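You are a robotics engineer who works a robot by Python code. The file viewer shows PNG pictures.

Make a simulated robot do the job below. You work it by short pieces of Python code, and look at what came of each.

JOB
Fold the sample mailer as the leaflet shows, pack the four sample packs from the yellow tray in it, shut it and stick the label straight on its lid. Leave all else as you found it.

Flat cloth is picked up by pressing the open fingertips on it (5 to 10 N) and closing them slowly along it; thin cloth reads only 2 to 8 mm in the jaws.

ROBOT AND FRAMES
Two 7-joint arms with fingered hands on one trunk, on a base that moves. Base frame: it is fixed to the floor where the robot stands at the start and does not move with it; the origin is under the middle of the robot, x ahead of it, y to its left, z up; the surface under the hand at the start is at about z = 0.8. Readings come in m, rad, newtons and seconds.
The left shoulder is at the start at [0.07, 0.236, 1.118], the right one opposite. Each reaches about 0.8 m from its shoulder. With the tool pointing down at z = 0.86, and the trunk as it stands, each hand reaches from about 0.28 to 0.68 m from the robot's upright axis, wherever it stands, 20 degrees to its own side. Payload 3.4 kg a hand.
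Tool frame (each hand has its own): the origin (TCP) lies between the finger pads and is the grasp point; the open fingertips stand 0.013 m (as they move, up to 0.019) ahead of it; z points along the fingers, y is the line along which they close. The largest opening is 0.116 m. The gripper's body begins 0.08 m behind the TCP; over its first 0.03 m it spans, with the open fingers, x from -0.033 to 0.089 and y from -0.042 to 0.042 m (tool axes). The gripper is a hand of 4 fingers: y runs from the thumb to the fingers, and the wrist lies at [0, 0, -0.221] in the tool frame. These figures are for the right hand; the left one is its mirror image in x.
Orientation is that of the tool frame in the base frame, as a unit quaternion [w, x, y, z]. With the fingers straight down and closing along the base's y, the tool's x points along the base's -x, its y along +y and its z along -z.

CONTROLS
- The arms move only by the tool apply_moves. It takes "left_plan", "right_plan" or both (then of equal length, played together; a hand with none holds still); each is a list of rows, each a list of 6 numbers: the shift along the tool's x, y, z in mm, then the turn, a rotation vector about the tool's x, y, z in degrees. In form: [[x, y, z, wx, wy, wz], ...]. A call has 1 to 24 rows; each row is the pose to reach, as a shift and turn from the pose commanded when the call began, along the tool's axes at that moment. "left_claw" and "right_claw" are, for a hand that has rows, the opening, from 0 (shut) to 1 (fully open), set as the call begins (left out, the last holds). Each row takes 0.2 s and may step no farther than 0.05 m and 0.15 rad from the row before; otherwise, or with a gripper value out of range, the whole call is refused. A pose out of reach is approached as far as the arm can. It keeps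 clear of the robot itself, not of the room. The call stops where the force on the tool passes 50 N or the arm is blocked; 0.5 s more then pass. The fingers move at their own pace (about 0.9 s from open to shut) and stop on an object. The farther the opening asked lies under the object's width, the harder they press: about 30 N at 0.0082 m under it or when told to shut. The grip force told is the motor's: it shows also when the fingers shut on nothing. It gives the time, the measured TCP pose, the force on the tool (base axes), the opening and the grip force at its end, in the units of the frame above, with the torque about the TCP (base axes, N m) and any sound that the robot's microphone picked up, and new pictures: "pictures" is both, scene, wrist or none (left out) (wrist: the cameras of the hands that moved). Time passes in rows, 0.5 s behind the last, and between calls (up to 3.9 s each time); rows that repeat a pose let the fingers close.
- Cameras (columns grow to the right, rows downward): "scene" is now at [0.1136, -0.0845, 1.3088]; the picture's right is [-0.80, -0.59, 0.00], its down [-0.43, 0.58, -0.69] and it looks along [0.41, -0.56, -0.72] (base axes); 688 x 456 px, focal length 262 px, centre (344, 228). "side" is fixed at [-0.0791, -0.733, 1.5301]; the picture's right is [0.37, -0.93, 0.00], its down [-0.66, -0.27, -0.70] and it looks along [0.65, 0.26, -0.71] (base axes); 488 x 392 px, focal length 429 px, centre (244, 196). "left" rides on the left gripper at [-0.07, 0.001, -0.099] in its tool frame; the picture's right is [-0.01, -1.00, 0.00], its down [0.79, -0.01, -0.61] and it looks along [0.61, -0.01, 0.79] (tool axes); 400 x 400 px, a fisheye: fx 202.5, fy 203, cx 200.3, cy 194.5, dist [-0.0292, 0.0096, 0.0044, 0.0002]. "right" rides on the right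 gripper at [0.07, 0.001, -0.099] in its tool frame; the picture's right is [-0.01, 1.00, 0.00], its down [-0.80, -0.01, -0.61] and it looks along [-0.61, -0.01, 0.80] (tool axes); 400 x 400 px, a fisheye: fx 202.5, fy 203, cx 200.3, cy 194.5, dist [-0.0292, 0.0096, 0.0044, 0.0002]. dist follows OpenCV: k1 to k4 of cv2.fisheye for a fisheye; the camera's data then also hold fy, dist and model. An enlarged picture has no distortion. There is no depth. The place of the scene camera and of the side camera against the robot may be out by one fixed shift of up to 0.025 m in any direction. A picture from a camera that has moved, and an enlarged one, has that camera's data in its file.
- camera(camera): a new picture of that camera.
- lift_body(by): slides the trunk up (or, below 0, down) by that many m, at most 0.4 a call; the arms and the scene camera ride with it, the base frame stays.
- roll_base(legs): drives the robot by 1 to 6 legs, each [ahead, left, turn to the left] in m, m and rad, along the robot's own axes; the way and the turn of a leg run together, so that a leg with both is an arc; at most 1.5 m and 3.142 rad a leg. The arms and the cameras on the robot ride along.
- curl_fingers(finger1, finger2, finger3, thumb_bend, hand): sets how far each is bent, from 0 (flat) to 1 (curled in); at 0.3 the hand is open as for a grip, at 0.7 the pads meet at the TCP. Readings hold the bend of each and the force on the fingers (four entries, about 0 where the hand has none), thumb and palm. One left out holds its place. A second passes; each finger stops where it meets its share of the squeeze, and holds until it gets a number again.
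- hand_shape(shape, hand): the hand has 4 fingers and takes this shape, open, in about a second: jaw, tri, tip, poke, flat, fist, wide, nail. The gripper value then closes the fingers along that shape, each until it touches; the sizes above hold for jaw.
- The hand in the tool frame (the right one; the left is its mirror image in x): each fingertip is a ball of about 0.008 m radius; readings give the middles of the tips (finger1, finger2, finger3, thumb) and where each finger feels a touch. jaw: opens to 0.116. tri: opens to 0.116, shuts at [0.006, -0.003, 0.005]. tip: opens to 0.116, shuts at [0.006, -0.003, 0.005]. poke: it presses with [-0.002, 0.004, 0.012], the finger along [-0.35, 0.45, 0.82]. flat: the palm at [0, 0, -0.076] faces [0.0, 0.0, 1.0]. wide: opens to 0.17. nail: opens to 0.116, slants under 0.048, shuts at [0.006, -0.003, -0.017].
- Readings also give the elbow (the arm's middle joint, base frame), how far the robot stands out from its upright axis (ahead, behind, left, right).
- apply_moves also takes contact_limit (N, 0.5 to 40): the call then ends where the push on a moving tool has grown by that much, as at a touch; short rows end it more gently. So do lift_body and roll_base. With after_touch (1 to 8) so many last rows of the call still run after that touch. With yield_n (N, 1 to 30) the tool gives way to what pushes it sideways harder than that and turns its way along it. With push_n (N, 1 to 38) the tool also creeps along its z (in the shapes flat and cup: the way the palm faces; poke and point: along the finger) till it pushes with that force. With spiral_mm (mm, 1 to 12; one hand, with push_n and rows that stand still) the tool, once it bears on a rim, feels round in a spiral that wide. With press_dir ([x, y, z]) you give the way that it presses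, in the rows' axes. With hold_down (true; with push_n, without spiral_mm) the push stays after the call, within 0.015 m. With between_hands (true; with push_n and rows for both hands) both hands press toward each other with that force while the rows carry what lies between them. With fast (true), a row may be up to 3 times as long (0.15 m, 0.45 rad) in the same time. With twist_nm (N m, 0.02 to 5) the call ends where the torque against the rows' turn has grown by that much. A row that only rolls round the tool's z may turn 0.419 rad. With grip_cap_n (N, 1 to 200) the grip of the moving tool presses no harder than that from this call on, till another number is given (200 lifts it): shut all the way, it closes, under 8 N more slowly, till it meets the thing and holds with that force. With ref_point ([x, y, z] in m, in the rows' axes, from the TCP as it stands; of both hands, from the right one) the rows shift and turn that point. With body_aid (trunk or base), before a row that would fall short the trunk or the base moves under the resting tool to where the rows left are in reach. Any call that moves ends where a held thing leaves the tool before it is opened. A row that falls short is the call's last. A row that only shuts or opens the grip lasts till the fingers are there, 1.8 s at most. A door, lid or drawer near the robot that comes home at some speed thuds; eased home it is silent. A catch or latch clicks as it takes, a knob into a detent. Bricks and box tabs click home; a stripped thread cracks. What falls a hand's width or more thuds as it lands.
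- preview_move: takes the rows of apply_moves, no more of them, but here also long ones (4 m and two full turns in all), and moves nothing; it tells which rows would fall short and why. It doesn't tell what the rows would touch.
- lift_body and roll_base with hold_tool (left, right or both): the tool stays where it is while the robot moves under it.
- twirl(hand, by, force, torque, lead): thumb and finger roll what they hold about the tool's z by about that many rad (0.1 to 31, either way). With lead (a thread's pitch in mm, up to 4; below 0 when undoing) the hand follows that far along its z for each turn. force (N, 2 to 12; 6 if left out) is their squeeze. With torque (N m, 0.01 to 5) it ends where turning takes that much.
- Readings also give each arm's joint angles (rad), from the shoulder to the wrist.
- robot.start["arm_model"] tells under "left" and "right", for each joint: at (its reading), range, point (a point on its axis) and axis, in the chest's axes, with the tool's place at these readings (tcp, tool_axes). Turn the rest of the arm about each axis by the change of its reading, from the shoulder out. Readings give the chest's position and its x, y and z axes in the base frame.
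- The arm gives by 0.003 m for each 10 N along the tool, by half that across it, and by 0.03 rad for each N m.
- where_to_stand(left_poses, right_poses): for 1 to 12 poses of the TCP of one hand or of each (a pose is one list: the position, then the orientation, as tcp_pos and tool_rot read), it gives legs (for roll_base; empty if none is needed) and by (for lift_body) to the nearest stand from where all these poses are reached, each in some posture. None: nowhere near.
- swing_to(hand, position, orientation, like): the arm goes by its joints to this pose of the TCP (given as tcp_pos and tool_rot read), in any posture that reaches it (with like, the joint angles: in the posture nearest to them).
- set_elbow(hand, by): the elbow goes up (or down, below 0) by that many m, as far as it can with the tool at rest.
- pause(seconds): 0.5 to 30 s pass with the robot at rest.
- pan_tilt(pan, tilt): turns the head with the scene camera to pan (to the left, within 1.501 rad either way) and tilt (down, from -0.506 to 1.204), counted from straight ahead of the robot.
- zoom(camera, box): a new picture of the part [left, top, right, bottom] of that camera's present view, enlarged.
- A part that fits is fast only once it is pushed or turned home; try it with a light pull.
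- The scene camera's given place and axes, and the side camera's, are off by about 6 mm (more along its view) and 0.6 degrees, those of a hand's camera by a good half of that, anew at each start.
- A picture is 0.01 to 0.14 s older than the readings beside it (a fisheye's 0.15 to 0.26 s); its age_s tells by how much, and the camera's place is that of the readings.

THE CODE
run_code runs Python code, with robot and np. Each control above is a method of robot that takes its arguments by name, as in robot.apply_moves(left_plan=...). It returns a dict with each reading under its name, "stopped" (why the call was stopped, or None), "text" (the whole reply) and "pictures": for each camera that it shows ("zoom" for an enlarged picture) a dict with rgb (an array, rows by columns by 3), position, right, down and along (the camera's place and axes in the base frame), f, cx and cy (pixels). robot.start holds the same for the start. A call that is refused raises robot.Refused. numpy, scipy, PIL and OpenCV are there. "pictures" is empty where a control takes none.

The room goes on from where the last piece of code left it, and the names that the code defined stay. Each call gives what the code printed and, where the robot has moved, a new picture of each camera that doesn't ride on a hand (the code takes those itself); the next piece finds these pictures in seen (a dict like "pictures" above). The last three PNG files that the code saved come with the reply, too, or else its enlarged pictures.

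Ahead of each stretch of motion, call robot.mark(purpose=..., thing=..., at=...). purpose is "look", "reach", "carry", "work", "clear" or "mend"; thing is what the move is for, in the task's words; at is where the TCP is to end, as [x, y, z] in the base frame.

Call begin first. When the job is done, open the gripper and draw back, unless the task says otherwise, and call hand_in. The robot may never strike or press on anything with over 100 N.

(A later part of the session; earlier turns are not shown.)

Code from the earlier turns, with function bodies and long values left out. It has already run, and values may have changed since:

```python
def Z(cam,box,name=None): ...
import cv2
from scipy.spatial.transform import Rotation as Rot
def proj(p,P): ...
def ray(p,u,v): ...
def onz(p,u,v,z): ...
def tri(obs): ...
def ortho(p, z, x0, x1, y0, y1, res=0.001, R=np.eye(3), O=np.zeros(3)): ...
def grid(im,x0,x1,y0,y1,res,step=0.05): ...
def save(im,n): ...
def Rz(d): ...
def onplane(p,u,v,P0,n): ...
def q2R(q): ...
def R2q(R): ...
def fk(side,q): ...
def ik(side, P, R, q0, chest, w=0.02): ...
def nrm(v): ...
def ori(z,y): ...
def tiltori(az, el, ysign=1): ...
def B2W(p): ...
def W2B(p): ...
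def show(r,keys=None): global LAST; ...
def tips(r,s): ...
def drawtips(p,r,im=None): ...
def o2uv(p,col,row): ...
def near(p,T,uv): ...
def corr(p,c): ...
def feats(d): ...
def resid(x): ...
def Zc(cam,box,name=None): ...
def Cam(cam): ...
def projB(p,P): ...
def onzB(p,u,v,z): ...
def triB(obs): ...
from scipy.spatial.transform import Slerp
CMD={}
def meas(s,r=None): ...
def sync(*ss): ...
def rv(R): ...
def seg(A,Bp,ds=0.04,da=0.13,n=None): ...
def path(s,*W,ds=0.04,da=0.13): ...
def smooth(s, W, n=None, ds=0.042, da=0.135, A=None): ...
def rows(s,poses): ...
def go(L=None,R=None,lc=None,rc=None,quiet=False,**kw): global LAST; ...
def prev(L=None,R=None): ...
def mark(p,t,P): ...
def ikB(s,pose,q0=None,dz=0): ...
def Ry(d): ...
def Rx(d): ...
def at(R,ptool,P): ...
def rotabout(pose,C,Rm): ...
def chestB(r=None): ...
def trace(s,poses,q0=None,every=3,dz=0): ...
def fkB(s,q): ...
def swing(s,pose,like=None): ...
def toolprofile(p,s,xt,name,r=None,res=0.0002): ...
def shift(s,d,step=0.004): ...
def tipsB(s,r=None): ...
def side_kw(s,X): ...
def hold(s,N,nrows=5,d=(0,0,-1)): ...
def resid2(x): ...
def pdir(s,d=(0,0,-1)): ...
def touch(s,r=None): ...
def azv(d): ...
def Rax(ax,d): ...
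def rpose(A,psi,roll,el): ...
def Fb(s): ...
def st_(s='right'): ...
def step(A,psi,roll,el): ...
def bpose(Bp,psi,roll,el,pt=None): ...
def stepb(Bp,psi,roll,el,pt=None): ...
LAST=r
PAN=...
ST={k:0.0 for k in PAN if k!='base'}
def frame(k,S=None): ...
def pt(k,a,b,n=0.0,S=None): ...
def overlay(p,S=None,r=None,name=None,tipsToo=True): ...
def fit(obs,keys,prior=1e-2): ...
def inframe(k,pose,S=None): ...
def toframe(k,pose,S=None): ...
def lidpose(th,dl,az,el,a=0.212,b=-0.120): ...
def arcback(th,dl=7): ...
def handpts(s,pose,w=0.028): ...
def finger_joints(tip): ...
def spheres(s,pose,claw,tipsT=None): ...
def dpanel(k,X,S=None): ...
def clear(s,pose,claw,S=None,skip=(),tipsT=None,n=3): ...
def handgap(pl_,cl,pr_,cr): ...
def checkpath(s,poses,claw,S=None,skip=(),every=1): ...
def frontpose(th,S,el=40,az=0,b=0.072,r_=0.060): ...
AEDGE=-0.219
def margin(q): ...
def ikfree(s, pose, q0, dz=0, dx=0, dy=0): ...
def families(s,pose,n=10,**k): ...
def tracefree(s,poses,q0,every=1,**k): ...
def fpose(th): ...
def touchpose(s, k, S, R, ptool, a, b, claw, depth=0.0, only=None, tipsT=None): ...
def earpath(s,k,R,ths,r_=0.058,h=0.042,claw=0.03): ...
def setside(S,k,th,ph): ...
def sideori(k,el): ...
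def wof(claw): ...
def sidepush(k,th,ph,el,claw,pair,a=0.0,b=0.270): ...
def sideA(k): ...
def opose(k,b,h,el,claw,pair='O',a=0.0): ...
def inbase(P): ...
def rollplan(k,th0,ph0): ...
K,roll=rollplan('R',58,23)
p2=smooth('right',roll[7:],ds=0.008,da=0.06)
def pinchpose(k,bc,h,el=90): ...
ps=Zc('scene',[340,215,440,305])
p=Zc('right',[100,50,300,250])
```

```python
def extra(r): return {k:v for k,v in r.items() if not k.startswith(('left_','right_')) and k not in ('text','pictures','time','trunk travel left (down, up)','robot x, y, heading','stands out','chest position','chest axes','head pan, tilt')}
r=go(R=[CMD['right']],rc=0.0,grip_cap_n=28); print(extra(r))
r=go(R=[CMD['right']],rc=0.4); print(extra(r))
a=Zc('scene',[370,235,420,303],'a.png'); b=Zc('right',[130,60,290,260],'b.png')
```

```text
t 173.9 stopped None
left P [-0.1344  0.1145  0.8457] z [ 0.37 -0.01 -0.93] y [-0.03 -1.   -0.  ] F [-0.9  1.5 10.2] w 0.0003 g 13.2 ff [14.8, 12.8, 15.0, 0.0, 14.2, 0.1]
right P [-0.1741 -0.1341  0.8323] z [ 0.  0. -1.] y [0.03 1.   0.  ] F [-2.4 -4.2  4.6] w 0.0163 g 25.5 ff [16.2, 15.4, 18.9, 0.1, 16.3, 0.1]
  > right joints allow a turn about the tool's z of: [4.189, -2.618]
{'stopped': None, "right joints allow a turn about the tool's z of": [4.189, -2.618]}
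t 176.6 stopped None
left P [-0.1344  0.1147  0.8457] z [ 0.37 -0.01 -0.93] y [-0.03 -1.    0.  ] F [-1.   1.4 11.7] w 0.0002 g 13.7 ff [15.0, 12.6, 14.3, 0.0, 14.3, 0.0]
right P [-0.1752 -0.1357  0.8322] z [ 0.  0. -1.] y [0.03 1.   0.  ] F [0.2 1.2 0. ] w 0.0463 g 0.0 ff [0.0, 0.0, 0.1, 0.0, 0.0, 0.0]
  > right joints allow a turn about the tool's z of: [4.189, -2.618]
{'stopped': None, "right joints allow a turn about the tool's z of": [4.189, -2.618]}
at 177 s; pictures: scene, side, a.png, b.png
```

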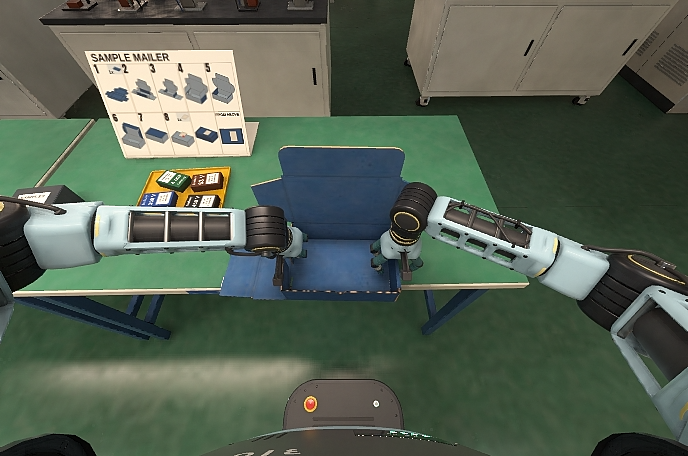

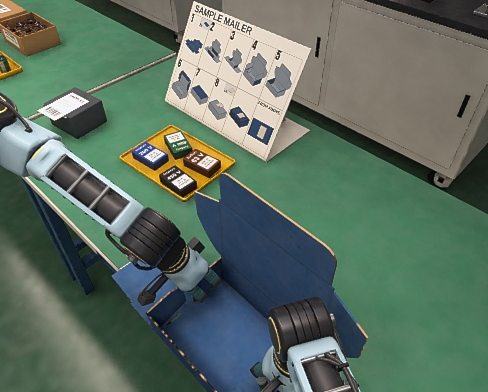

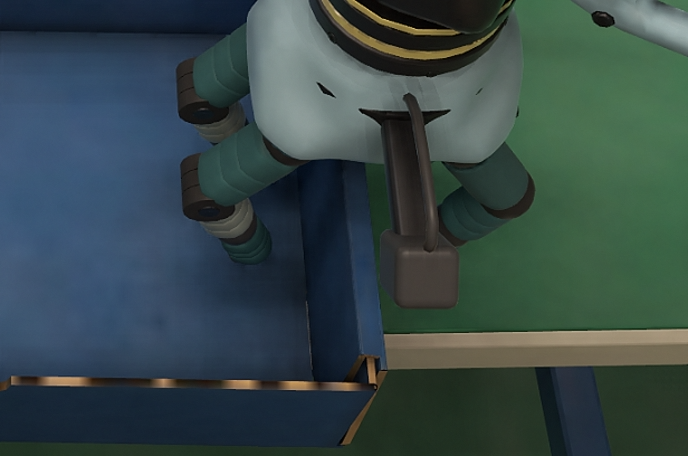

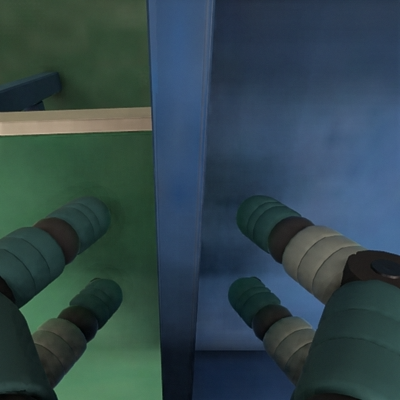

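```python
ST.update(setside(ST,'R',90,180)); ST.update(earBR=90,earFR=90,front=85,back=88)
ps=Zc('scene',[210,215,420,320]); overlay(ps,name='a.png'); save(ps['rgb'],'b.png')
```

```text
at 177 s; pictures: a.png, b.png
```

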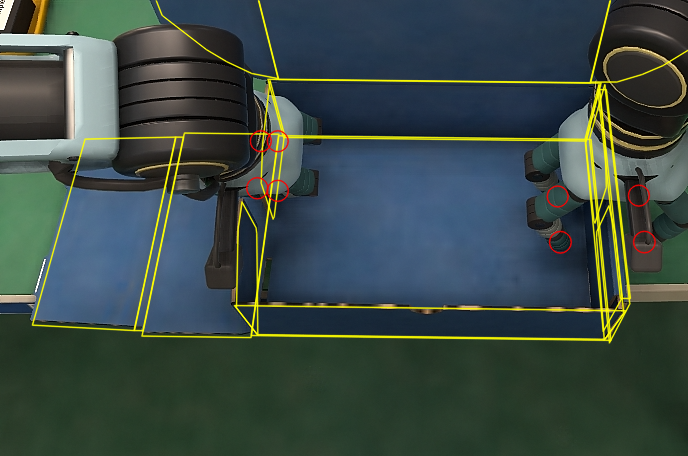

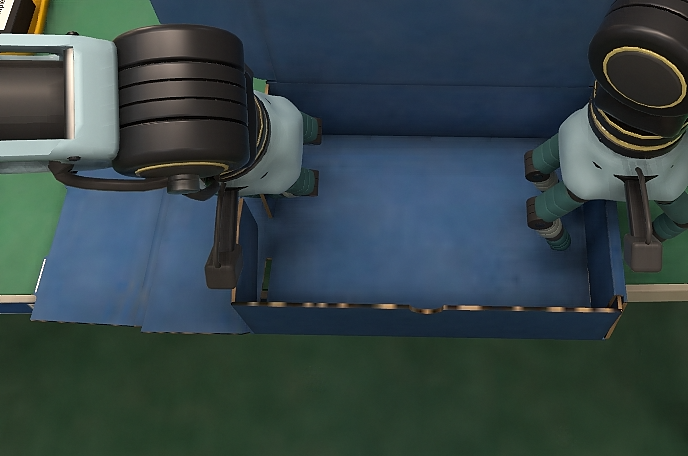

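```python
fit([(ps,'innerL',-.079,.2905,31,320),(ps,'sideL',-.086,.209,141,332),(ps,'base',-.0855,.127,251,333),(ps,'base',-.0855,-.129,604,339),(ps,'front',-.163,.126,232,303),(ps,'front',-.163,-.126,622,311),(ps,'base',.0835,0,433,136)],['a','b','yaw','front'],prior=0.3)
ST['back']=91
RH=Rz(ST['yaw'])@ori([0,0,-1],[0,1,0])
HR=at(RH,[0,0,0.005],pt('base',0.002,-0.050)+[0,0,0.009+0.006])
sync('right'); P,R=CMD['right']
pr=smooth('right',[(P+[0,0,0.06],R),(P+[0,0.02,0.075],RH),(HR[0]+[0,-0.012,0.075],RH),(HR[0]+[0,0,0.05],RH),HR],n=14)
P,R=meas('left'); CMD['left']=(P-[0,0,0.003],R)
entry,lift,arc=sideA('L'); Rm=Slerp([0,1],Rot.from_matrix([R,entry[0][1]]))
W=[(P+[-0.012,0,0.045],R),(P+[-0.03,0.04,0.07],Rm(0.2).as_matrix()),(np.array([-0.225,0.245,0.885]),Rm(0.75).as_matrix()),(entry[0][0]+[0,0,0.006],entry[0][1])]
pl=smooth('left',W,n=14)
for i,(p,q) in enumerate(zip(pl,pr)): print(i,np.round(p[0],3),clear('left',p,0.55,n=2),'|',clear('right',q,0.42,n=2),handgap(p,0.55,q,0.42))
r=prev(L=pl,R=pr)
```

```text
{'a': -0.1682, 'b': -0.0076, 'yaw': -2.1, 'front': 84.0} res mm [-0.3 -0.  -1.1 -0.4  1.1 -0.1  1.6  0.3 -0.6  0.2 -0.2 -0.4 -0.2  0.2]
0 [-0.14   0.115  0.872] [(22.8, 'earFL', 'tip3'), (28.4, 'earBL', 'tip2')] | [(17.9, 'innerR', 'tip0'), (20.4, 'earFR', 'tip0')] (125.8, 'pip0', 'pip0')
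1 [-0.147  0.115  0.892] [(22.2, 'earFL', 'tip3'), (32.8, 'earBL', 'tip3')] | [(17.9, 'innerR', 'tip0'), (20.4, 'earFR', 'tip0')] (126.0, 'pip0', 'pip0')
2 [-0.154  0.128  0.906] [(36.1, 'earFL', 'tip3'), (38.2, 'earBL', 'tip1')] | [(17.9, 'innerR', 'tip0'), (18.2, 'spineR', 'tip0')] (142.1, 'pip0', 'pip0')
3 [-0.162  0.149  0.915] [(31.9, 'earFL', 'tip0'), (41.0, 'earBL', 'tip1')] | [(18.8, 'innerR', 'tip0'), (18.8, 'spineR', 'tip0')] (166.6, 'pip0', 'pip0')
4 [-0.17   0.165  0.915] [(28.3, 'earFL', 'tip0'), (45.9, 'earBL', 'tip1')] | [(18.3, 'sideR', 'tip2'), (18.3, 'spineR', 'tip2')] (175.0, 'pip0', 'pip0')
5 [-0.178  0.179  0.913] [(29.9, 'earFL', 'tip0'), (53.1, 'earBL', 'tip1')] | [(13.3, 'sideR', 'tip2'), (13.3, 'spineR', 'tip2')] (178.4, 'pip0', 'pip0')
6 [-0.187  0.192  0.909] [(36.3, 'earFL', 'tip0'), (58.8, 'front', 'tip0')] | [(10.7, 'innerR', 'tip2'), (10.7, 'spineR', 'tip2')] (178.7, 'tip1', 'pip0')
7 [-0.196  0.205  0.904] [(45.3, 'earFL', 'tip0'), (59.6, 'front', 'tip0')] | [(15.4, 'innerR', 'tip2'), (15.4, 'spineR', 'tip2')] (176.0, 'tip1', 'pip0')
8 [-0.206  0.218  0.898] [(56.2, 'earFL', 'tip0'), (59.3, 'innerL', 'tip3')] | [(19.6, 'lid', 'box'), (20.6, 'tuck', 'wrist')] (178.8, 'tip1', 'pip0')
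9 [-0.215  0.231  0.891] [(51.1, 'innerL', 'tip3'), (54.2, 'table', 'tip3')] | [(20.2, 'lid', 'box'), (21.1, 'tuck', 'wrist')] (185.3, 'tip1', 'pip0')
10 [-0.225  0.245  0.885] [(43.0, 'innerL', 'tip3'), (48.3, 'table', 'tip2')] | [(20.0, 'innerR', 'mid3'), (20.0, 'spineR', 'mid2')] (199.5, 'tip1', 'pip0')
11 [-0.235  0.261  0.877] [(35.8, 'innerL', 'tip2'), (37.8, 'table', 'tip2')] | [(12.3, 'innerR', 'pip2'), (12.3, 'spineR', 'pip2')] (217.9, 'tip1', 'pip0')
12 [-0.246  0.277  0.867] [(26.0, 'innerL', 'tip2'), (26.2, 'table', 'tip2')] | [(10.4, 'innerR', 'pip2'), (11.2, 'spineR', 'pip2')] (237.7, 'tip1', 'pip0')
13 [-0.257  0.293  0.856] [(19.5, 'table', 'tip2'), (23.7, 'innerL', 'tip2')] | [(5.5, 'base', 'tip0'), (7.5, 'table', 'tip0')] (258.3, 'tip1', 'pip0')
every row is in reach
left fingertips at the last pose, as now bent (base frame): [[0.244, -0.273, 0.86], [0.28, -0.287, 0.86], [0.283, -0.28, 0.849], [0.249, -0.265, 0.849]]
right fingertips at the last pose, as now bent (base frame): [[0.212, -0.593, 0.817], [0.246, -0.608, 0.815], [0.22, -0.665, 0.816], [0.187, -0.649, 0.816]]
at 177 s; pictures: scene, side
```

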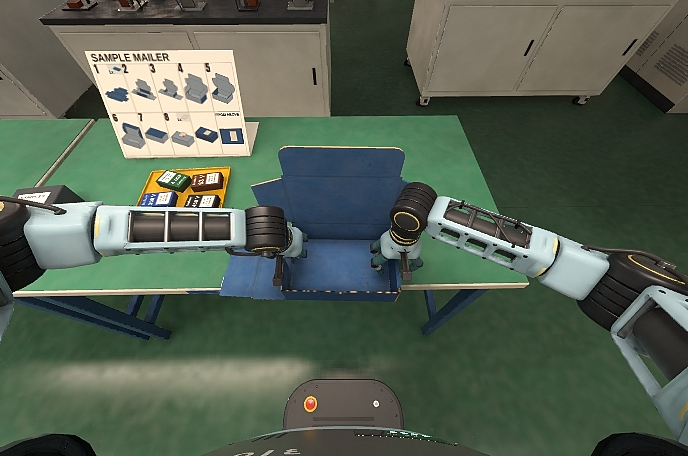

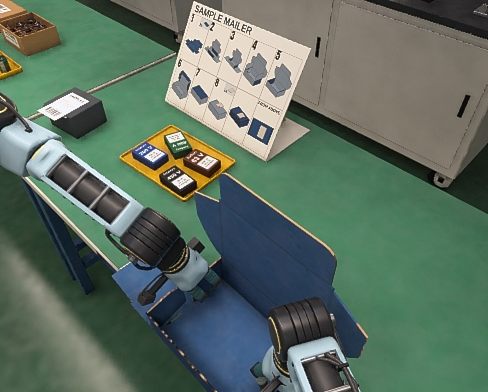

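```python
p=Zc('scene',[150,100,560,440]); overlay(p,name='a.png')
p2=Zc('side',[100,60,400,330]); overlay(p2,name='b.png')
print('L',[np.round(x[0],3).tolist() for x in pl]); print('R',[np.round(x[0],3).tolist() for x in pr])
print(CMD['left'][0],meas('left')[0],CMD['right'][0],meas('right')[0])
checkpath('left',pl,0.55); checkpath('right',pr,0.42)
print([round(handgap(a,0.55,b,0.42),3) if np.isscalar(handgap(a,0.55,b,0.42)) else handgap(a,0.55,b,0.42) for a,b in zip(pl,pr)])
print(PAN)
```

```text
L [[-0.14, 0.115, 0.872], [-0.147, 0.115, 0.892], [-0.154, 0.128, 0.906], [-0.162, 0.149, 0.915], [-0.17, 0.165, 0.915], [-0.178, 0.179, 0.913], [-0.187, 0.192, 0.909], [-0.196, 0.205, 0.904], [-0.206, 0.218, 0.898], [-0.215, 0.231, 0.891], [-0.225, 0.245, 0.885], [-0.235, 0.261, 0.877], [-0.246, 0.277, 0.867], [-0.257, 0.293, 0.856]]
R [[-0.175, -0.136, 0.85], [-0.175, -0.136, 0.866], [-0.175, -0.136, 0.88], [-0.175, -0.136, 0.892], [-0.175, -0.126, 0.904], [-0.175, -0.111, 0.907], [-0.172, -0.095, 0.905], [-0.169, -0.079, 0.901], [-0.168, -0.068, 0.895], [-0.168, -0.06, 0.882], [-0.168, -0.058, 0.866], [-0.168, -0.058, 0.852], [-0.168, -0.058, 0.837], [-0.168, -0.058, 0.821]]
[-0.13441893  0.11471174  0.8427    ] [-0.13441893  0.11471174  0.8457    ] [-0.17523945 -0.13567278  0.8322    ] [-0.17523945 -0.13567278  0.8322    ]
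0 [-0.14   0.115  0.872] [(22.8, 'earFL', 'tip3'), (28.4, 'earBL', 'tip2')]
1 [-0.147  0.115  0.892] [(22.2, 'earFL', 'tip3'), (32.8, 'earBL', 'tip3')]
2 [-0.154  0.128  0.906] [(36.1, 'earFL', 'tip3'), (38.2, 'earBL', 'tip1')]
3 [-0.162  0.149  0.915] [(31.9, 'earFL', 'tip0'), (41.0, 'earBL', 'tip1')]
4 [-0.17   0.165  0.915] [(28.3, 'earFL', 'tip0'), (45.9, 'earBL', 'tip1')]
5 [-0.178  0.179  0.913] [(29.9, 'earFL', 'tip0'), (53.1, 'earBL', 'tip1')]
6 [-0.187  0.192  0.909] [(36.3, 'earFL', 'tip0'), (58.8, 'front', 'tip0')]
7 [-0.196  0.205  0.904] [(45.3, 'earFL', 'tip0'), (59.6, 'front', 'tip0')]
8 [-0.206  0.218  0.898] [(56.2, 'earFL', 'tip0'), (59.3, 'innerL', 'tip3')]
9 [-0.215  0.231  0.891] [(51.1, 'innerL', 'tip3'), (54.2, 'table', 'tip3')]
10 [-0.225  0.245  0.885] [(43.0, 'innerL', 'tip3'), (48.3, 'table', 'tip2')]
11 [-0.235  0.261  0.877] [(35.8, 'innerL', 'tip2'), (37.8, 'table', 'tip2')]
12 [-0.246  0.277  0.867] [(26.0, 'innerL', 'tip2'), (26.2, 'table', 'tip2')]
13 [-0.257  0.293  0.856] [(19.5, 'table', 'tip2'), (23.7, 'innerL', 'tip2')]
0 [-0.175 -0.136  0.85 ] [(17.9, 'innerR', 'tip0'), (20.4, 'earFR', 'tip0')]
1 [-0.175 -0.136  0.866] [(17.9, 'innerR', 'tip0'), (20.4, 'earFR', 'tip0')]
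2 [-0.175 -0.136  0.88 ] [(17.9, 'innerR', 'tip0'), (18.2, 'spineR', 'tip0')]
3 [-0.175 -0.136  0.892] [(18.8, 'innerR', 'tip0'), (18.8, 'spineR', 'tip0')]
4 [-0.175 -0.126  0.904] [(18.3, 'sideR', 'tip2'), (18.3, 'spineR', 'tip2')]
5 [-0.175 -0.111  0.907] [(13.3, 'sideR', 'tip2'), (13.3, 'spineR', 'tip2')]
6 [-0.172 -0.095  0.905] [(10.7, 'innerR', 'tip2'), (10.7, 'spineR', 'tip2')]
7 [-0.169 -0.079  0.901] [(15.4, 'innerR', 'tip2'), (15.4, 'spineR', 'tip2')]
8 [-0.168 -0.068  0.895] [(19.6, 'lid', 'box'), (20.6, 'tuck', 'wrist')]
9 [-0.168 -0.06   0.882] [(20.2, 'lid', 'box'), (21.1, 'tuck', 'wrist')]
10 [-0.168 -0.058  0.866] [(20.0, 'innerR', 'mid3'), (20.0, 'spineR', 'mid2')]
11 [-0.168 -0.058  0.852] [(12.3, 'innerR', 'pip2'), (12.3, 'spineR', 'pip2')]
12 [-0.168 -0.058  0.837] [(10.4, 'innerR', 'pip2'), (11.2, 'spineR', 'pip2')]
13 [-0.168 -0.058  0.821] [(5.5, 'base', 'tip0'), (7.5, 'table', 'tip0')]
[(125.8, 'pip0', 'pip0'), (126.0, 'pip0', 'pip0'), (142.1, 'pip0', 'pip0'), (166.6, 'pip0', 'pip0'), (175.0, 'pip0', 'pip0'), (178.4, 'pip0', 'pip0'), (178.7, 'tip1', 'pip0'), (176.0, 'tip1', 'pip0'), (178.8, 'tip1', 'pip0'), (185.3, 'tip1', 'pip0'), (199.5, 'tip1', 'pip0'), (217.9, 'tip1', 'pip0'), (237.7, 'tip1', 'pip0'), (258.3, 'tip1', 'pip0')]
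{'base': (None, None, None, [(-0.0845, -0.13), (-0.0845, 0.13), (0.0845, 0.13), (0.0845, -0.13)]), 'back': ('base', (0.0845, 0), (1, 0), [(0.0845, -0.126), (0.0845, 0.126), (0.165, 0.126), (0.165, -0.126)]), 'lid': ('back', (0.165, 0), (1, 0), [(0.165, -0.118), (0.165, 0.118), (0.33, 0.118), (0.33, -0.118)]), 'tuck': ('lid', (0.33, 0), (1, 0), [(0.33, -0.113), (0.33, 0.113), (0.385, 0.113), (0.398, 0.106), (0.404, 0.093), (0.404, -0.093), (0.398, -0.106), (0.385, -0.113)]), 'front': ('base', (-0.0845, 0), (-1, 0), [(-0.0845, -0.126), (-0.0845, 0.126), (-0.163, 0.126), (-0.163, -0.126)]), 'dustL': ('lid', (0, 0.118), (0, 1), [(0.166, 0.118), (0.172, 0.137), (0.186, 0.153), (0.2, 0.165), (0.237, 0.1875), (0.3, 0.1875), (0.322, 0.118)]), 'earBL': ('back', (0, 0.126), (0, 1), [(0.087, 0.126), (0.088, 0.203), (0.091, 0.2065), (0.146, 0.2065), (0.158, 0.181), (0.162, 0.126)]), 'earFL': ('front', (0, 0.126), (0, 1), [(-0.087, 0.126), (-0.088, 0.203), (-0.091, 0.2065), (-0.144, 0.2065), (-0.157, 0.181), (-0.161, 0.126)]), 'sideL': ('base', (0, 0.13), (0, 1), [(-0.086, 0.13), (-0.086, 0.209), (0.086, 0.209), (0.086, 0.13)]), 'spineL': ('sideL', (0, 0.209), (0, 1), [(-0.082, 0.209), (-0.082, 0.2155), (0.082, 0.2155), (0.082, 0.209)]), 'innerL': ('spineL', (0, 0.2155), (0, 1), [(-0.082, 0.2155), (-0.079, 0.2905), (0.079, 0.2905), (0.082, 0.2155)]), 'dustR': ('lid', (0, -0.118), (0, -1), [(0.166, -0.118), (0.172, -0.137), (0.186, -0.153), (0.2, -0.165), (0.237, -0.1875), (0.3, -0.1875), (0.322, -0.118)]), 'earBR': ('back', (0, -0.126), (0, -1), [(0.087, -0.126), (0.088, -0.203), (0.091, -0.2065), (0.146, -0.2065), (0.158, -0.181), (0.162, -0.126)]), 'earFR': ('front', (0, -0.126), (0, -1), [(-0.087, -0.126), (-0.088, -0.203), (-0.091, -0.2065), (-0.144, -0.2065), (-0.157, -0.181), (-0.161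, -0.126)]), 'sideR': ('base', (0, -0.13), (0, -1), [(-0.086, -0.13), (-0.086, -0.209), (0.086, -0.209), (0.086, -0.13)]), 'spineR': ('sideR', (0, -0.209), (0, -1), [(-0.082, -0.209), (-0.082, -0.2155), (0.082, -0.2155), (0.082, -0.209)]), 'innerR': ('spineR', (0, -0.2155), (0, -1), [(-0.082, -0.2155), (-0.079, -0.2905), (0.079, -0.2905), (0.082, -0.2155)])}
at 177 s; pictures: a.png, b.png
```

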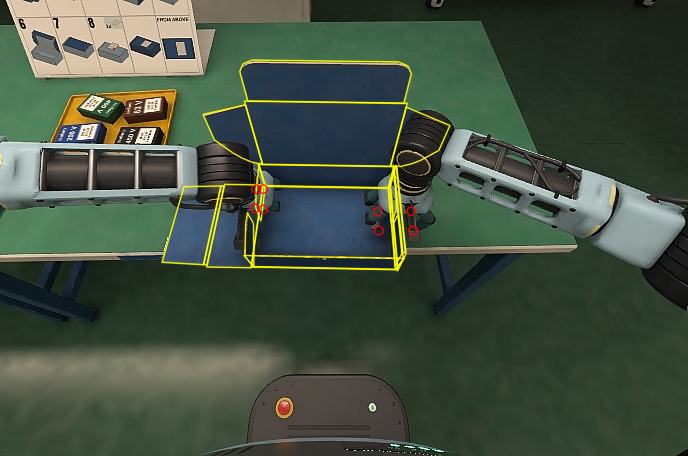

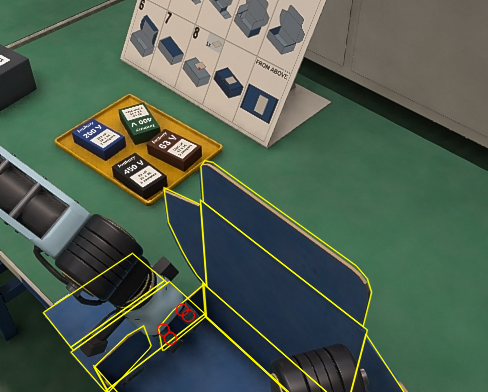

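```python
mark('reach','left side wall of the mailer',entry[0][0])
Lp=[CMD['left']]*2+pl; Rp=[CMD['right']]*2+pr
r=go(L=Lp,R=Rp,lc=0.55,rc=0.42)
print(meas('left')[0],entry[0][0],meas('right')[0])
p=Zc('scene',[150,100,560,440]); overlay(p,name='a.png')
```

```text
t 182.1 stopped None
left P [-0.2568  0.2928  0.8575] z [-0.03 -0.81 -0.59] y [-0.01 -0.59  0.81] F [-0.7  0.4  0.7] w 0.0623 g 0.0 ff [0.0, 0.1, 0.0, 0.1, 0.0, 0.0]
right P [-0.1657 -0.055   0.8203] z [-0.  0. -1.] y [0.04 1.   0.  ] F [ 0.4 -0.6 -0.8] w 0.0488 g 0.0 ff [0.1, 0.0, 0.0, 0.0, 0.1, 0.0]
  > left joints allow a turn about the tool's z of: [4.014, -1.92]
  > right joints allow a turn about the tool's z of: [4.014, -2.618]
[-0.25677116  0.29278234  0.8575    ] [-0.25721651  0.29341009  0.8502187 ] [-0.16571721 -0.05499424  0.8203    ]
at 182 s; pictures: scene, side, a.png
```

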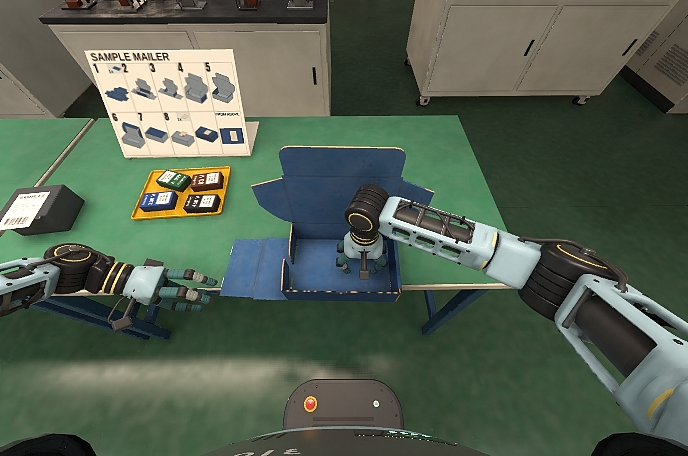

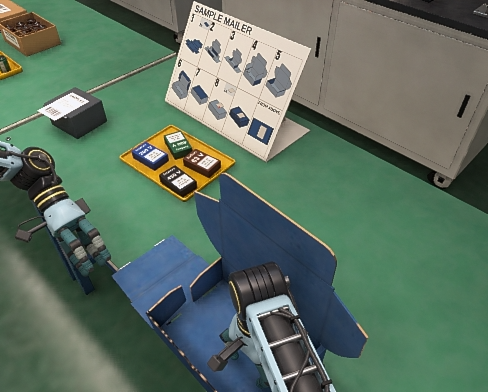

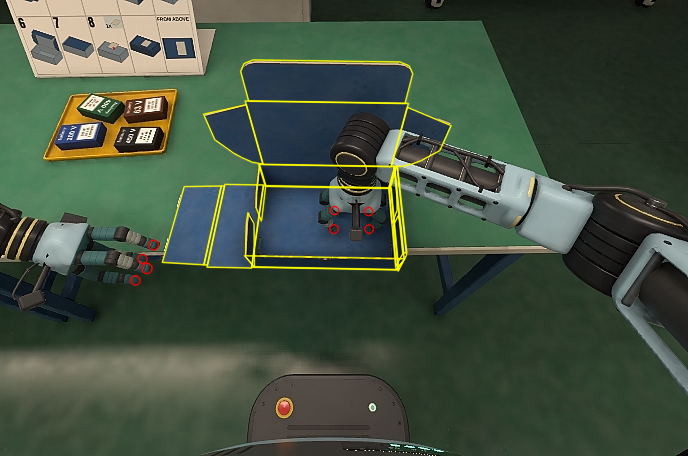

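```python
mark('work','hold the mailer base down',CMD['right'][0]-[0,0,0.006])
r=hold('right',20)
sync('left')
p=Zc('scene',[200,130,420,320]); overlay(p,name='a.png')
p2=Zc('side',[90,160,380,392]); overlay(p2,name='b.png'); 
p3=Zc('side',[100,220,240,360]); save(p3['rgb'],'c.png')
```

```text
t 183.2 stopped None
left P [-0.2575  0.2927  0.8579] z [-0.03 -0.81 -0.59] y [-0.01 -0.59  0.81] F [-0.   0.9 -0.3] w 0.0623 g 0.0 ff [0.0, 0.1, 0.0, 0.1, 0.1, 0.0]
right P [-0.1663 -0.0543  0.8158] z [ 0.  0. -1.] y [0.04 1.   0.  ] F [-1.5 -2.4 21.7] w 0.0496 g 0.2 ff [4.6, 4.5, 5.6, 0.1, 8.5, 0.1]
  > right joints allow a turn about the tool's z of: [4.014, -2.618]
at 183 s; pictures: scene, side, a.png, b.png, c.png
```

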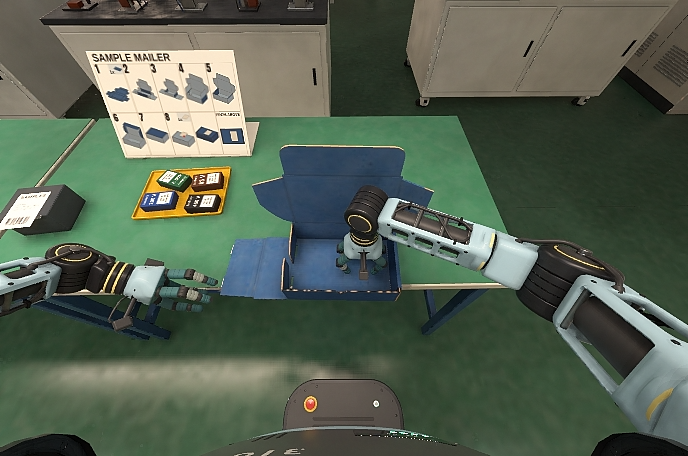

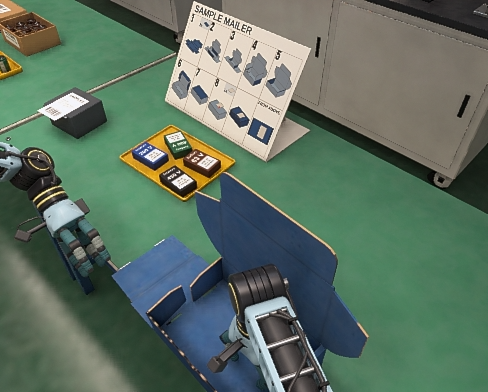

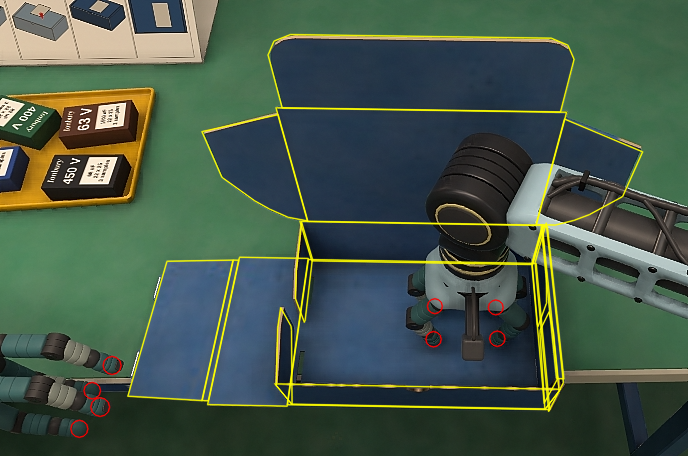

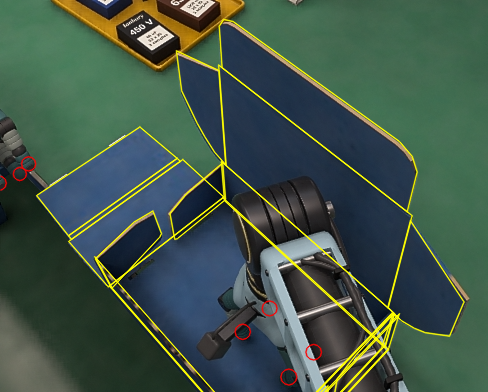

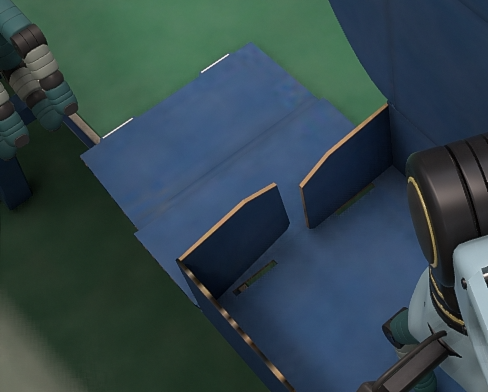

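```python
entry,lift,arc=sideA('L')
pe=smooth('left',entry[1:],ds=0.018)
checkpath('left',pe,0.55)
pa=smooth('left',lift+arc,ds=0.022,A=pe[-1])
print(len(pe),len(pa))
for i,p_ in enumerate(pa): print(i,np.round(p_[0],3),clear('left',p_,0.55,skip=('sideL','spineL','innerL'),n=2),handgap(p_,0.55,CMD['right'],0.42))
ov=[sidepush('L',t,p_,36,0.55,'O') for t,p_ in ((84,26),(88,38),(89,52),(89,66))]
for (t,ph),p_ in zip(((84,26),(88,38),(89,52),(89,66)),ov): print(np.round(p_[0],3),clear('left',p_,0.55,setside(ST,'L',t,ph),n=3),handgap(p_,0.55,CMD['right'],0.42))
prev(L=pe+pa[:18])
```

```text
0 [-0.257  0.291  0.834] [(10.3, 'table', 'tip2'), (15.1, 'innerL', 'tip2')]
1 [-0.257  0.288  0.822] [(6.4, 'table', 'pip2'), (16.2, 'innerL', 'tip2')]
2 [-0.257  0.277  0.821] [(6.4, 'table', 'pip2'), (9.3, 'innerL', 'tip2')]
3 [-0.257  0.255  0.82 ] [(2.7, 'innerL', 'dip2'), (6.4, 'table', 'pip2')]
4 13
0 [-0.257  0.251  0.841] [(11.0, 'table', 'tip2'), (90.0, 'earFL', 'tip1')] (213.5, 'tip1', 'pip0')
1 [-0.257  0.246  0.863] [(24.8, 'table', 'tip2'), (85.8, 'earFL', 'tip1')] (211.0, 'tip1', 'pip0')
2 [-0.247  0.242  0.872] [(29.6, 'table', 'tip2'), (83.2, 'earFL', 'tip1')] (207.1, 'tip1', 'pip0')
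3 [-0.222  0.239  0.879] [(35.0, 'table', 'tip2'), (80.0, 'earFL', 'tip1')] (201.9, 'tip1', 'pip0')
4 [-0.2    0.235  0.887] [(42.8, 'table', 'tip2'), (80.7, 'earFL', 'tip1')] (199.3, 'tip1', 'pip0')
5 [-0.181  0.23   0.897] [(53.3, 'table', 'tip2'), (80.8, 'dustL', 'tip1')] (198.5, 'tip1', 'pip0')
6 [-0.167  0.222  0.91 ] [(63.8, 'dustL', 'tip1'), (66.3, 'table', 'tip2')] (196.7, 'tip0', 'pip0')
7 [-0.16   0.21   0.927] [(53.5, 'dustL', 'tip1'), (83.1, 'table', 'tip2')] (187.1, 'tip1', 'wrist')
8 [-0.161  0.195  0.942] [(52.1, 'dustL', 'pip1'), (75.2, 'lid', 'tip1')] (168.2, 'tip1', 'wrist')
9 [-0.161  0.178  0.955] [(50.4, 'dustL', 'pip1'), (64.5, 'lid', 'tip1')] (148.2, 'tip1', 'wrist')
10 [-0.162  0.159  0.965] [(46.4, 'dustL', 'box'), (56.1, 'lid', 'tip1')] (127.5, 'tip1', 'wrist')
11 [-0.163  0.138  0.972] [(31.8, 'dustL', 'box'), (52.5, 'lid', 'tip1')] (106.2, 'tip1', 'wrist')
12 [-0.164  0.117  0.976] [(23.5, 'dustL', 'box'), (50.1, 'lid', 'pip1')] (84.8, 'tip1', 'wrist')
[-0.164  0.101  0.976] [(-0.0, 'innerL', 'tip3'), (22.1, 'dustL', 'box'), (45.8, 'spineL', 'tip2')] (68.8, 'tip1', 'wrist')
[-0.165  0.079  0.971] [(0.0, 'innerL', 'tip2'), (21.7, 'dustL', 'box'), (38.7, 'lid', 'box')] (49.8, 'tip1', 'wrist')
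[-0.166  0.065  0.963] [(0.0, 'innerL', 'tip2'), (21.6, 'dustL', 'box'), (29.2, 'lid', 'box')] (39.9, 'tip1', 'wrist')
[-0.166  0.056  0.952] [(0.0, 'innerL', 'tip2'), (21.8, 'dustL', 'box'), (24.7, 'lid', 'box')] (33.6, 'tip1', 'wrist')
every row is in reach
left fingertips at the last pose, as now bent (base frame): [[0.257, -0.489, 1.004], [0.292, -0.503, 1.004], [0.31, -0.462, 0.94], [0.277, -0.446, 0.941]]
at 183 s; pictures: scene, side
```

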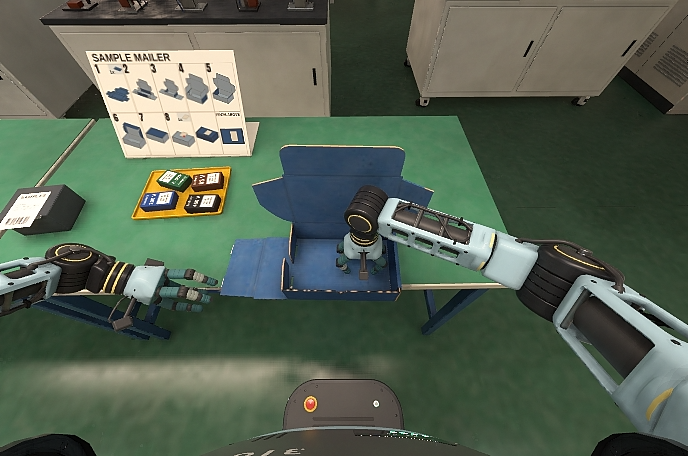

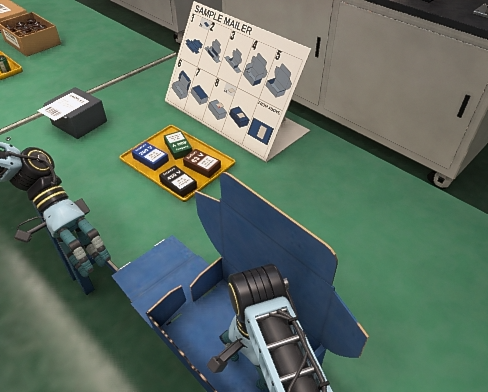

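```python
p=Zc('scene',[110,230,290,350])
im=overlay(p)
uv=projB(p,np.array([[AEDGE,b,0.8] for b in np.linspace(0.1,0.5,9)]))
for u in uv: cv2.circle(im,(int(u[0]),int(u[1])),2,(255,0,255),-1)
save(im,'a.png')
print(tipsB('left'))
```

```text
[[-0.27649092  0.26576699  0.88782689]
 [-0.23857053  0.26594358  0.88661346]
 [-0.23803671  0.31111128  0.82351065]
 [-0.27499974  0.31276969  0.82384875]]
at 183 s; pictures: a.png
```

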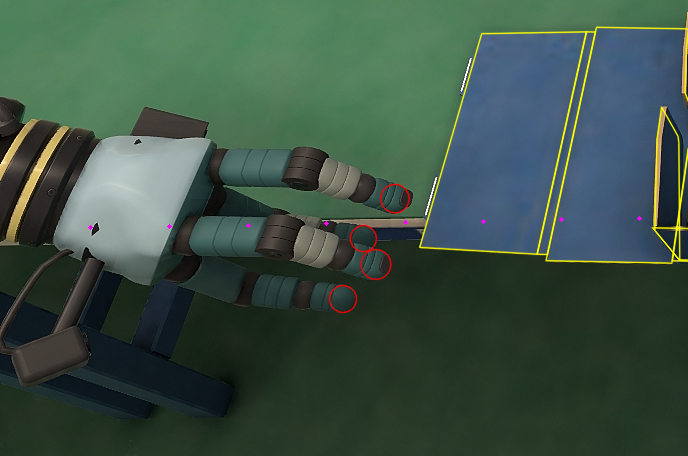

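```python
mark('reach','left side wall of the mailer',pe[-1][0])
r=go(L=pe,lc=0.55)
if not r['stopped']:
    mark('work','fold the left side wall up',pa[-1][0])
    r=go(L=pa)
p=Zc('scene',[200,130,420,320]); overlay(p,setside(ST,'L',88,0),name='a.png')
p2=Zc('side',[60,140,350,372]); overlay(p2,setside(ST,'L',88,0),name='b.png')
```

```text
t 185.5 stopped None
left P [-0.2576  0.2562  0.8187] z [-0.03 -0.81 -0.59] y [-0.02 -0.59  0.81] F [ 0.1 -0.4 -0.7] w 0.0623 g 0.1 ff [0.0, 0.0, 0.2, 0.0, 0.0, 0.1]
right P [-0.1663 -0.0545  0.816 ] z [-0. -0. -1.] y [ 0.04  1.   -0.  ] F [-1.6 -3.9 19.4] w 0.0491 g 0.1 ff [4.0, 4.1, 8.0, 0.0, 3.0, 0.0]
  > left joints allow a turn about the tool's z of: [4.014, -2.094]
t 188.8 stopped None
left P [-0.1624  0.119   0.9755] z [-0.03 -0.81 -0.59] y [-0.02 -0.59  0.81] F [-0.5  0.3  0.1] w 0.0626 g 0.2 ff [0.0, 0.0, 0.4, 0.0, 0.3, 0.0]
right P [-0.1661 -0.0538  0.8159] z [ 0. -0. -1.] y [ 0.04  1.   -0.  ] F [-0.  -0.2 17.8] w 0.0486 g 0.0 ff [1.6, 7.7, 4.1, 0.0, 5.1, 0.0]
  > left joints allow a turn about the tool's z of: [4.887, -1.745]
at 189 s; pictures: scene, side, a.png, b.png
```

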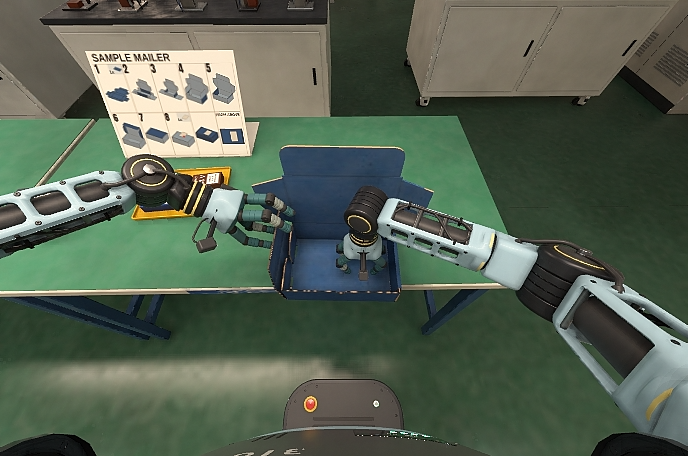

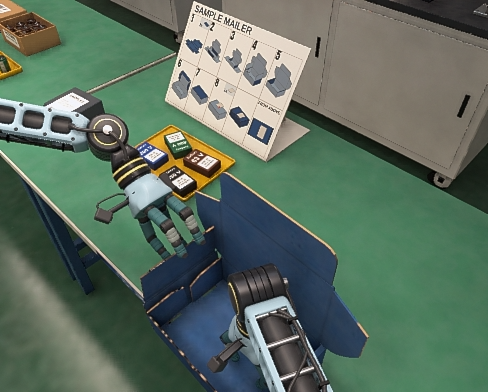

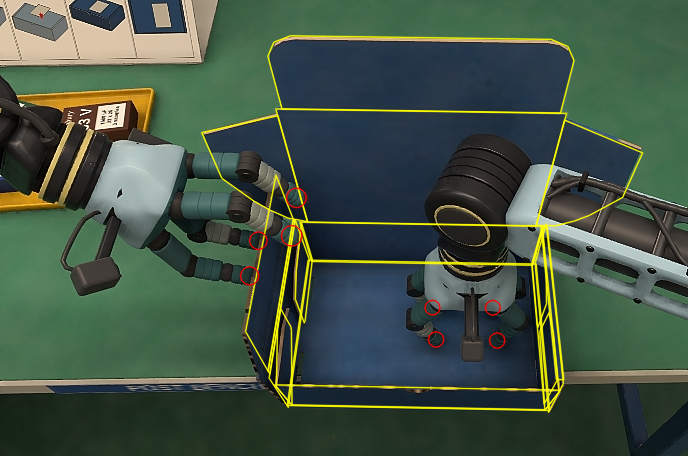

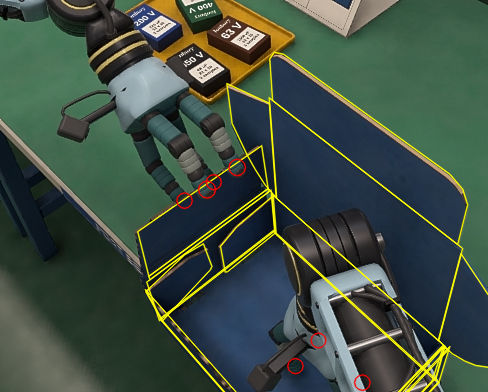

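```python
k='L'
mark('work','bend the left inner wall over',ov[-1][0])
po=smooth('left',ov,ds=0.018)
ret=smooth('left',[opose(k,.115,.137,36,.55),opose(k,.17,.142,36,.55),opose(k,.225,.125,36,.55),opose(k,.25,.10,36,.55)],A=po[-1],ds=0.03)
for i,p_ in enumerate(ret): print(i,np.round(p_[0],3),clear('left',p_,0.55,skip=('sideL','spineL','innerL'),n=2))
r=go(L=po)
print(len(po))
```

```text
0 [-0.165  0.078  0.969] [(21.7, 'dustL', 'box'), (37.4, 'lid', 'box')]
1 [-0.164  0.102  0.974] [(22.0, 'dustL', 'box'), (49.8, 'lid', 'pip1')]
2 [-0.163  0.129  0.977] [(27.8, 'dustL', 'box'), (52.2, 'lid', 'mid1')]
3 [-0.162  0.156  0.976] [(45.0, 'dustL', 'box'), (55.0, 'lid', 'tip1')]
4 [-0.161  0.182  0.968] [(51.8, 'dustL', 'mid1'), (66.8, 'lid', 'tip1')]
5 [-0.16   0.205  0.956] [(52.8, 'dustL', 'tip1'), (81.9, 'lid', 'tip1')]
6 [-0.16   0.223  0.935] [(55.0, 'dustL', 'tip1'), (91.5, 'table', 'tip2')]
t 190.2 stopped None
left P [-0.1673  0.0558  0.9513] z [-0.03 -0.81 -0.59] y [-0.02 -0.59  0.81] F [-0.4  2.6  1.4] w 0.0634 g 0.2 ff [0.0, 0.1, 0.0, 0.0, 2.5, 0.0]
right P [-0.1662 -0.0537  0.8161] z [ 0.  0. -1.] y [0.05 1.   0.  ] F [ 0.5  0.3 18.5] w 0.0493 g 0.1 ff [2.1, 5.3, 4.8, 0.0, 7.0, 0.1]
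  > left joints allow a turn about the tool's z of: [5.061, -1.92]
4
at 190 s; pictures: scene, side
```

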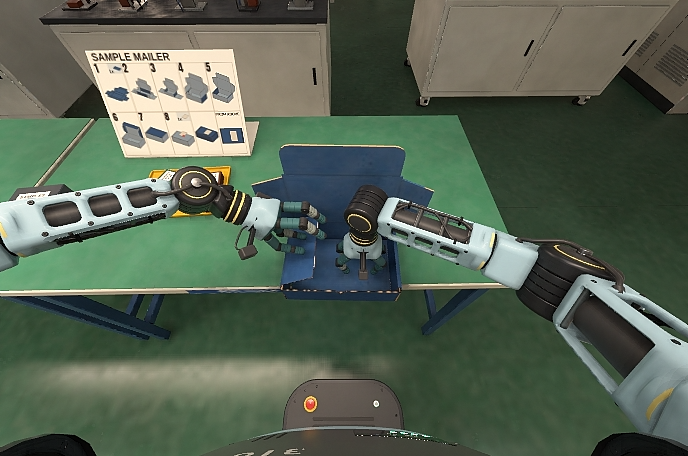

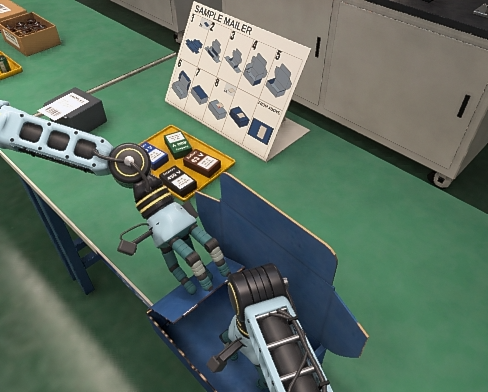

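```python
mark('work','change fingers on the left side wall',ret[-1][0])
r=go(L=ret)
S1=setside(ST,'L',58,23)
p=Zc('scene',[200,130,420,320]); overlay(p,S1,name='a.png')
p2=Zc('side',[60,140,350,372]); overlay(p2,S1,name='b.png')
K,roll=rollplan('L',58,23)
for kk,p_ in zip(K,roll): print(kk,np.round(p_[0],3),clear('left',p_,0.55,setside(ST,'L',kk[0],kk[1]),n=4),handgap(p_,0.55,CMD['right'],0.42))
```

```text
t 192.2 stopped None
left P [-0.1591  0.2238  0.9328] z [-0.03 -0.81 -0.59] y [-0.02 -0.59  0.81] F [-0.8 -0.4 -0.4] w 0.0633 g 0.2 ff [0.0, 0.0, 0.0, 0.1, 0.0, 0.1]
right P [-0.1662 -0.0537  0.816 ] z [-0.  0. -1.] y [0.04 1.   0.  ] F [ 0.   0.4 19.7] w 0.0493 g 0.1 ff [6.5, 2.3, 4.7, 0.0, 5.6, 0.1]
  > left joints allow a turn about the tool's z of: [4.538, -1.92]
(58, 23, 30) [-0.16   0.209  0.896] [(0.0, 'innerL', 'tip0'), (47.8, 'spineL', 'tip0'), (50.8, 'table', 'tip2'), (51.5, 'sideL', 'tip2')] (182.9, 'tip0', 'pip0')
(72, 30, 30) [-0.162  0.169  0.908] [(-0.0, 'innerL', 'tip0'), (28.7, 'sideL', 'tip2'), (28.7, 'spineL', 'tip2'), (47.4, 'earFL', 'tip3')] (147.8, 'tip0', 'palm')
(84, 40, 35) [-0.163  0.132  0.908] [(0.0, 'innerL', 'tip0'), (11.6, 'sideL', 'tip3'), (12.1, 'spineL', 'tip3'), (14.3, 'earFL', 'tip3')] (108.4, 'tip0', 'palm')
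(89, 55, 45) [-0.164  0.112  0.902] [(0.0, 'innerL', 'tip0'), (0.3, 'earFL', 'tip3'), (4.1, 'sideL', 'tip3'), (7.1, 'spineL', 'tip3')] (83.4, 'tip0', 'palm')
(90, 70, 56) [-0.164  0.105  0.895] [(-1.8, 'earFL', 'tip3'), (-0.0, 'innerL', 'tip1'), (3.1, 'sideL', 'tip3'), (7.2, 'spineL', 'tip2')] (71.7, 'tip0', 'palm')
(90, 85, 64) [-0.164  0.101  0.886] [(-2.5, 'earFL', 'tip3'), (0.0, 'innerL', 'tip0'), (2.4, 'sideL', 'tip3'), (7.5, 'earBL', 'tip2')] (60.8, 'tip0', 'pip0')
(90, 100, 71) [-0.164  0.099  0.875] [(-1.1, 'earFL', 'tip3'), (0.0, 'innerL', 'tip1'), (3.7, 'sideL', 'tip3'), (8.8, 'earBL', 'tip2')] (50.8, 'tip0', 'pip0')
(90, 113, 77) [-0.164  0.101  0.866] [(0.0, 'innerL', 'tip0'), (2.4, 'earFL', 'tip3'), (7.1, 'sideL', 'tip3'), (12.2, 'earBL', 'tip2')] (47.2, 'tip0', 'pip0')
(90, 124, 83) [-0.164  0.105  0.859] [(0.0, 'innerL', 'tip0'), (7.1, 'earFL', 'tip3'), (11.8, 'sideL', 'tip3'), (16.9, 'earBL', 'tip2')] (48.4, 'tip0', 'pip0')
at 192 s; pictures: scene, side, a.png, b.png
```

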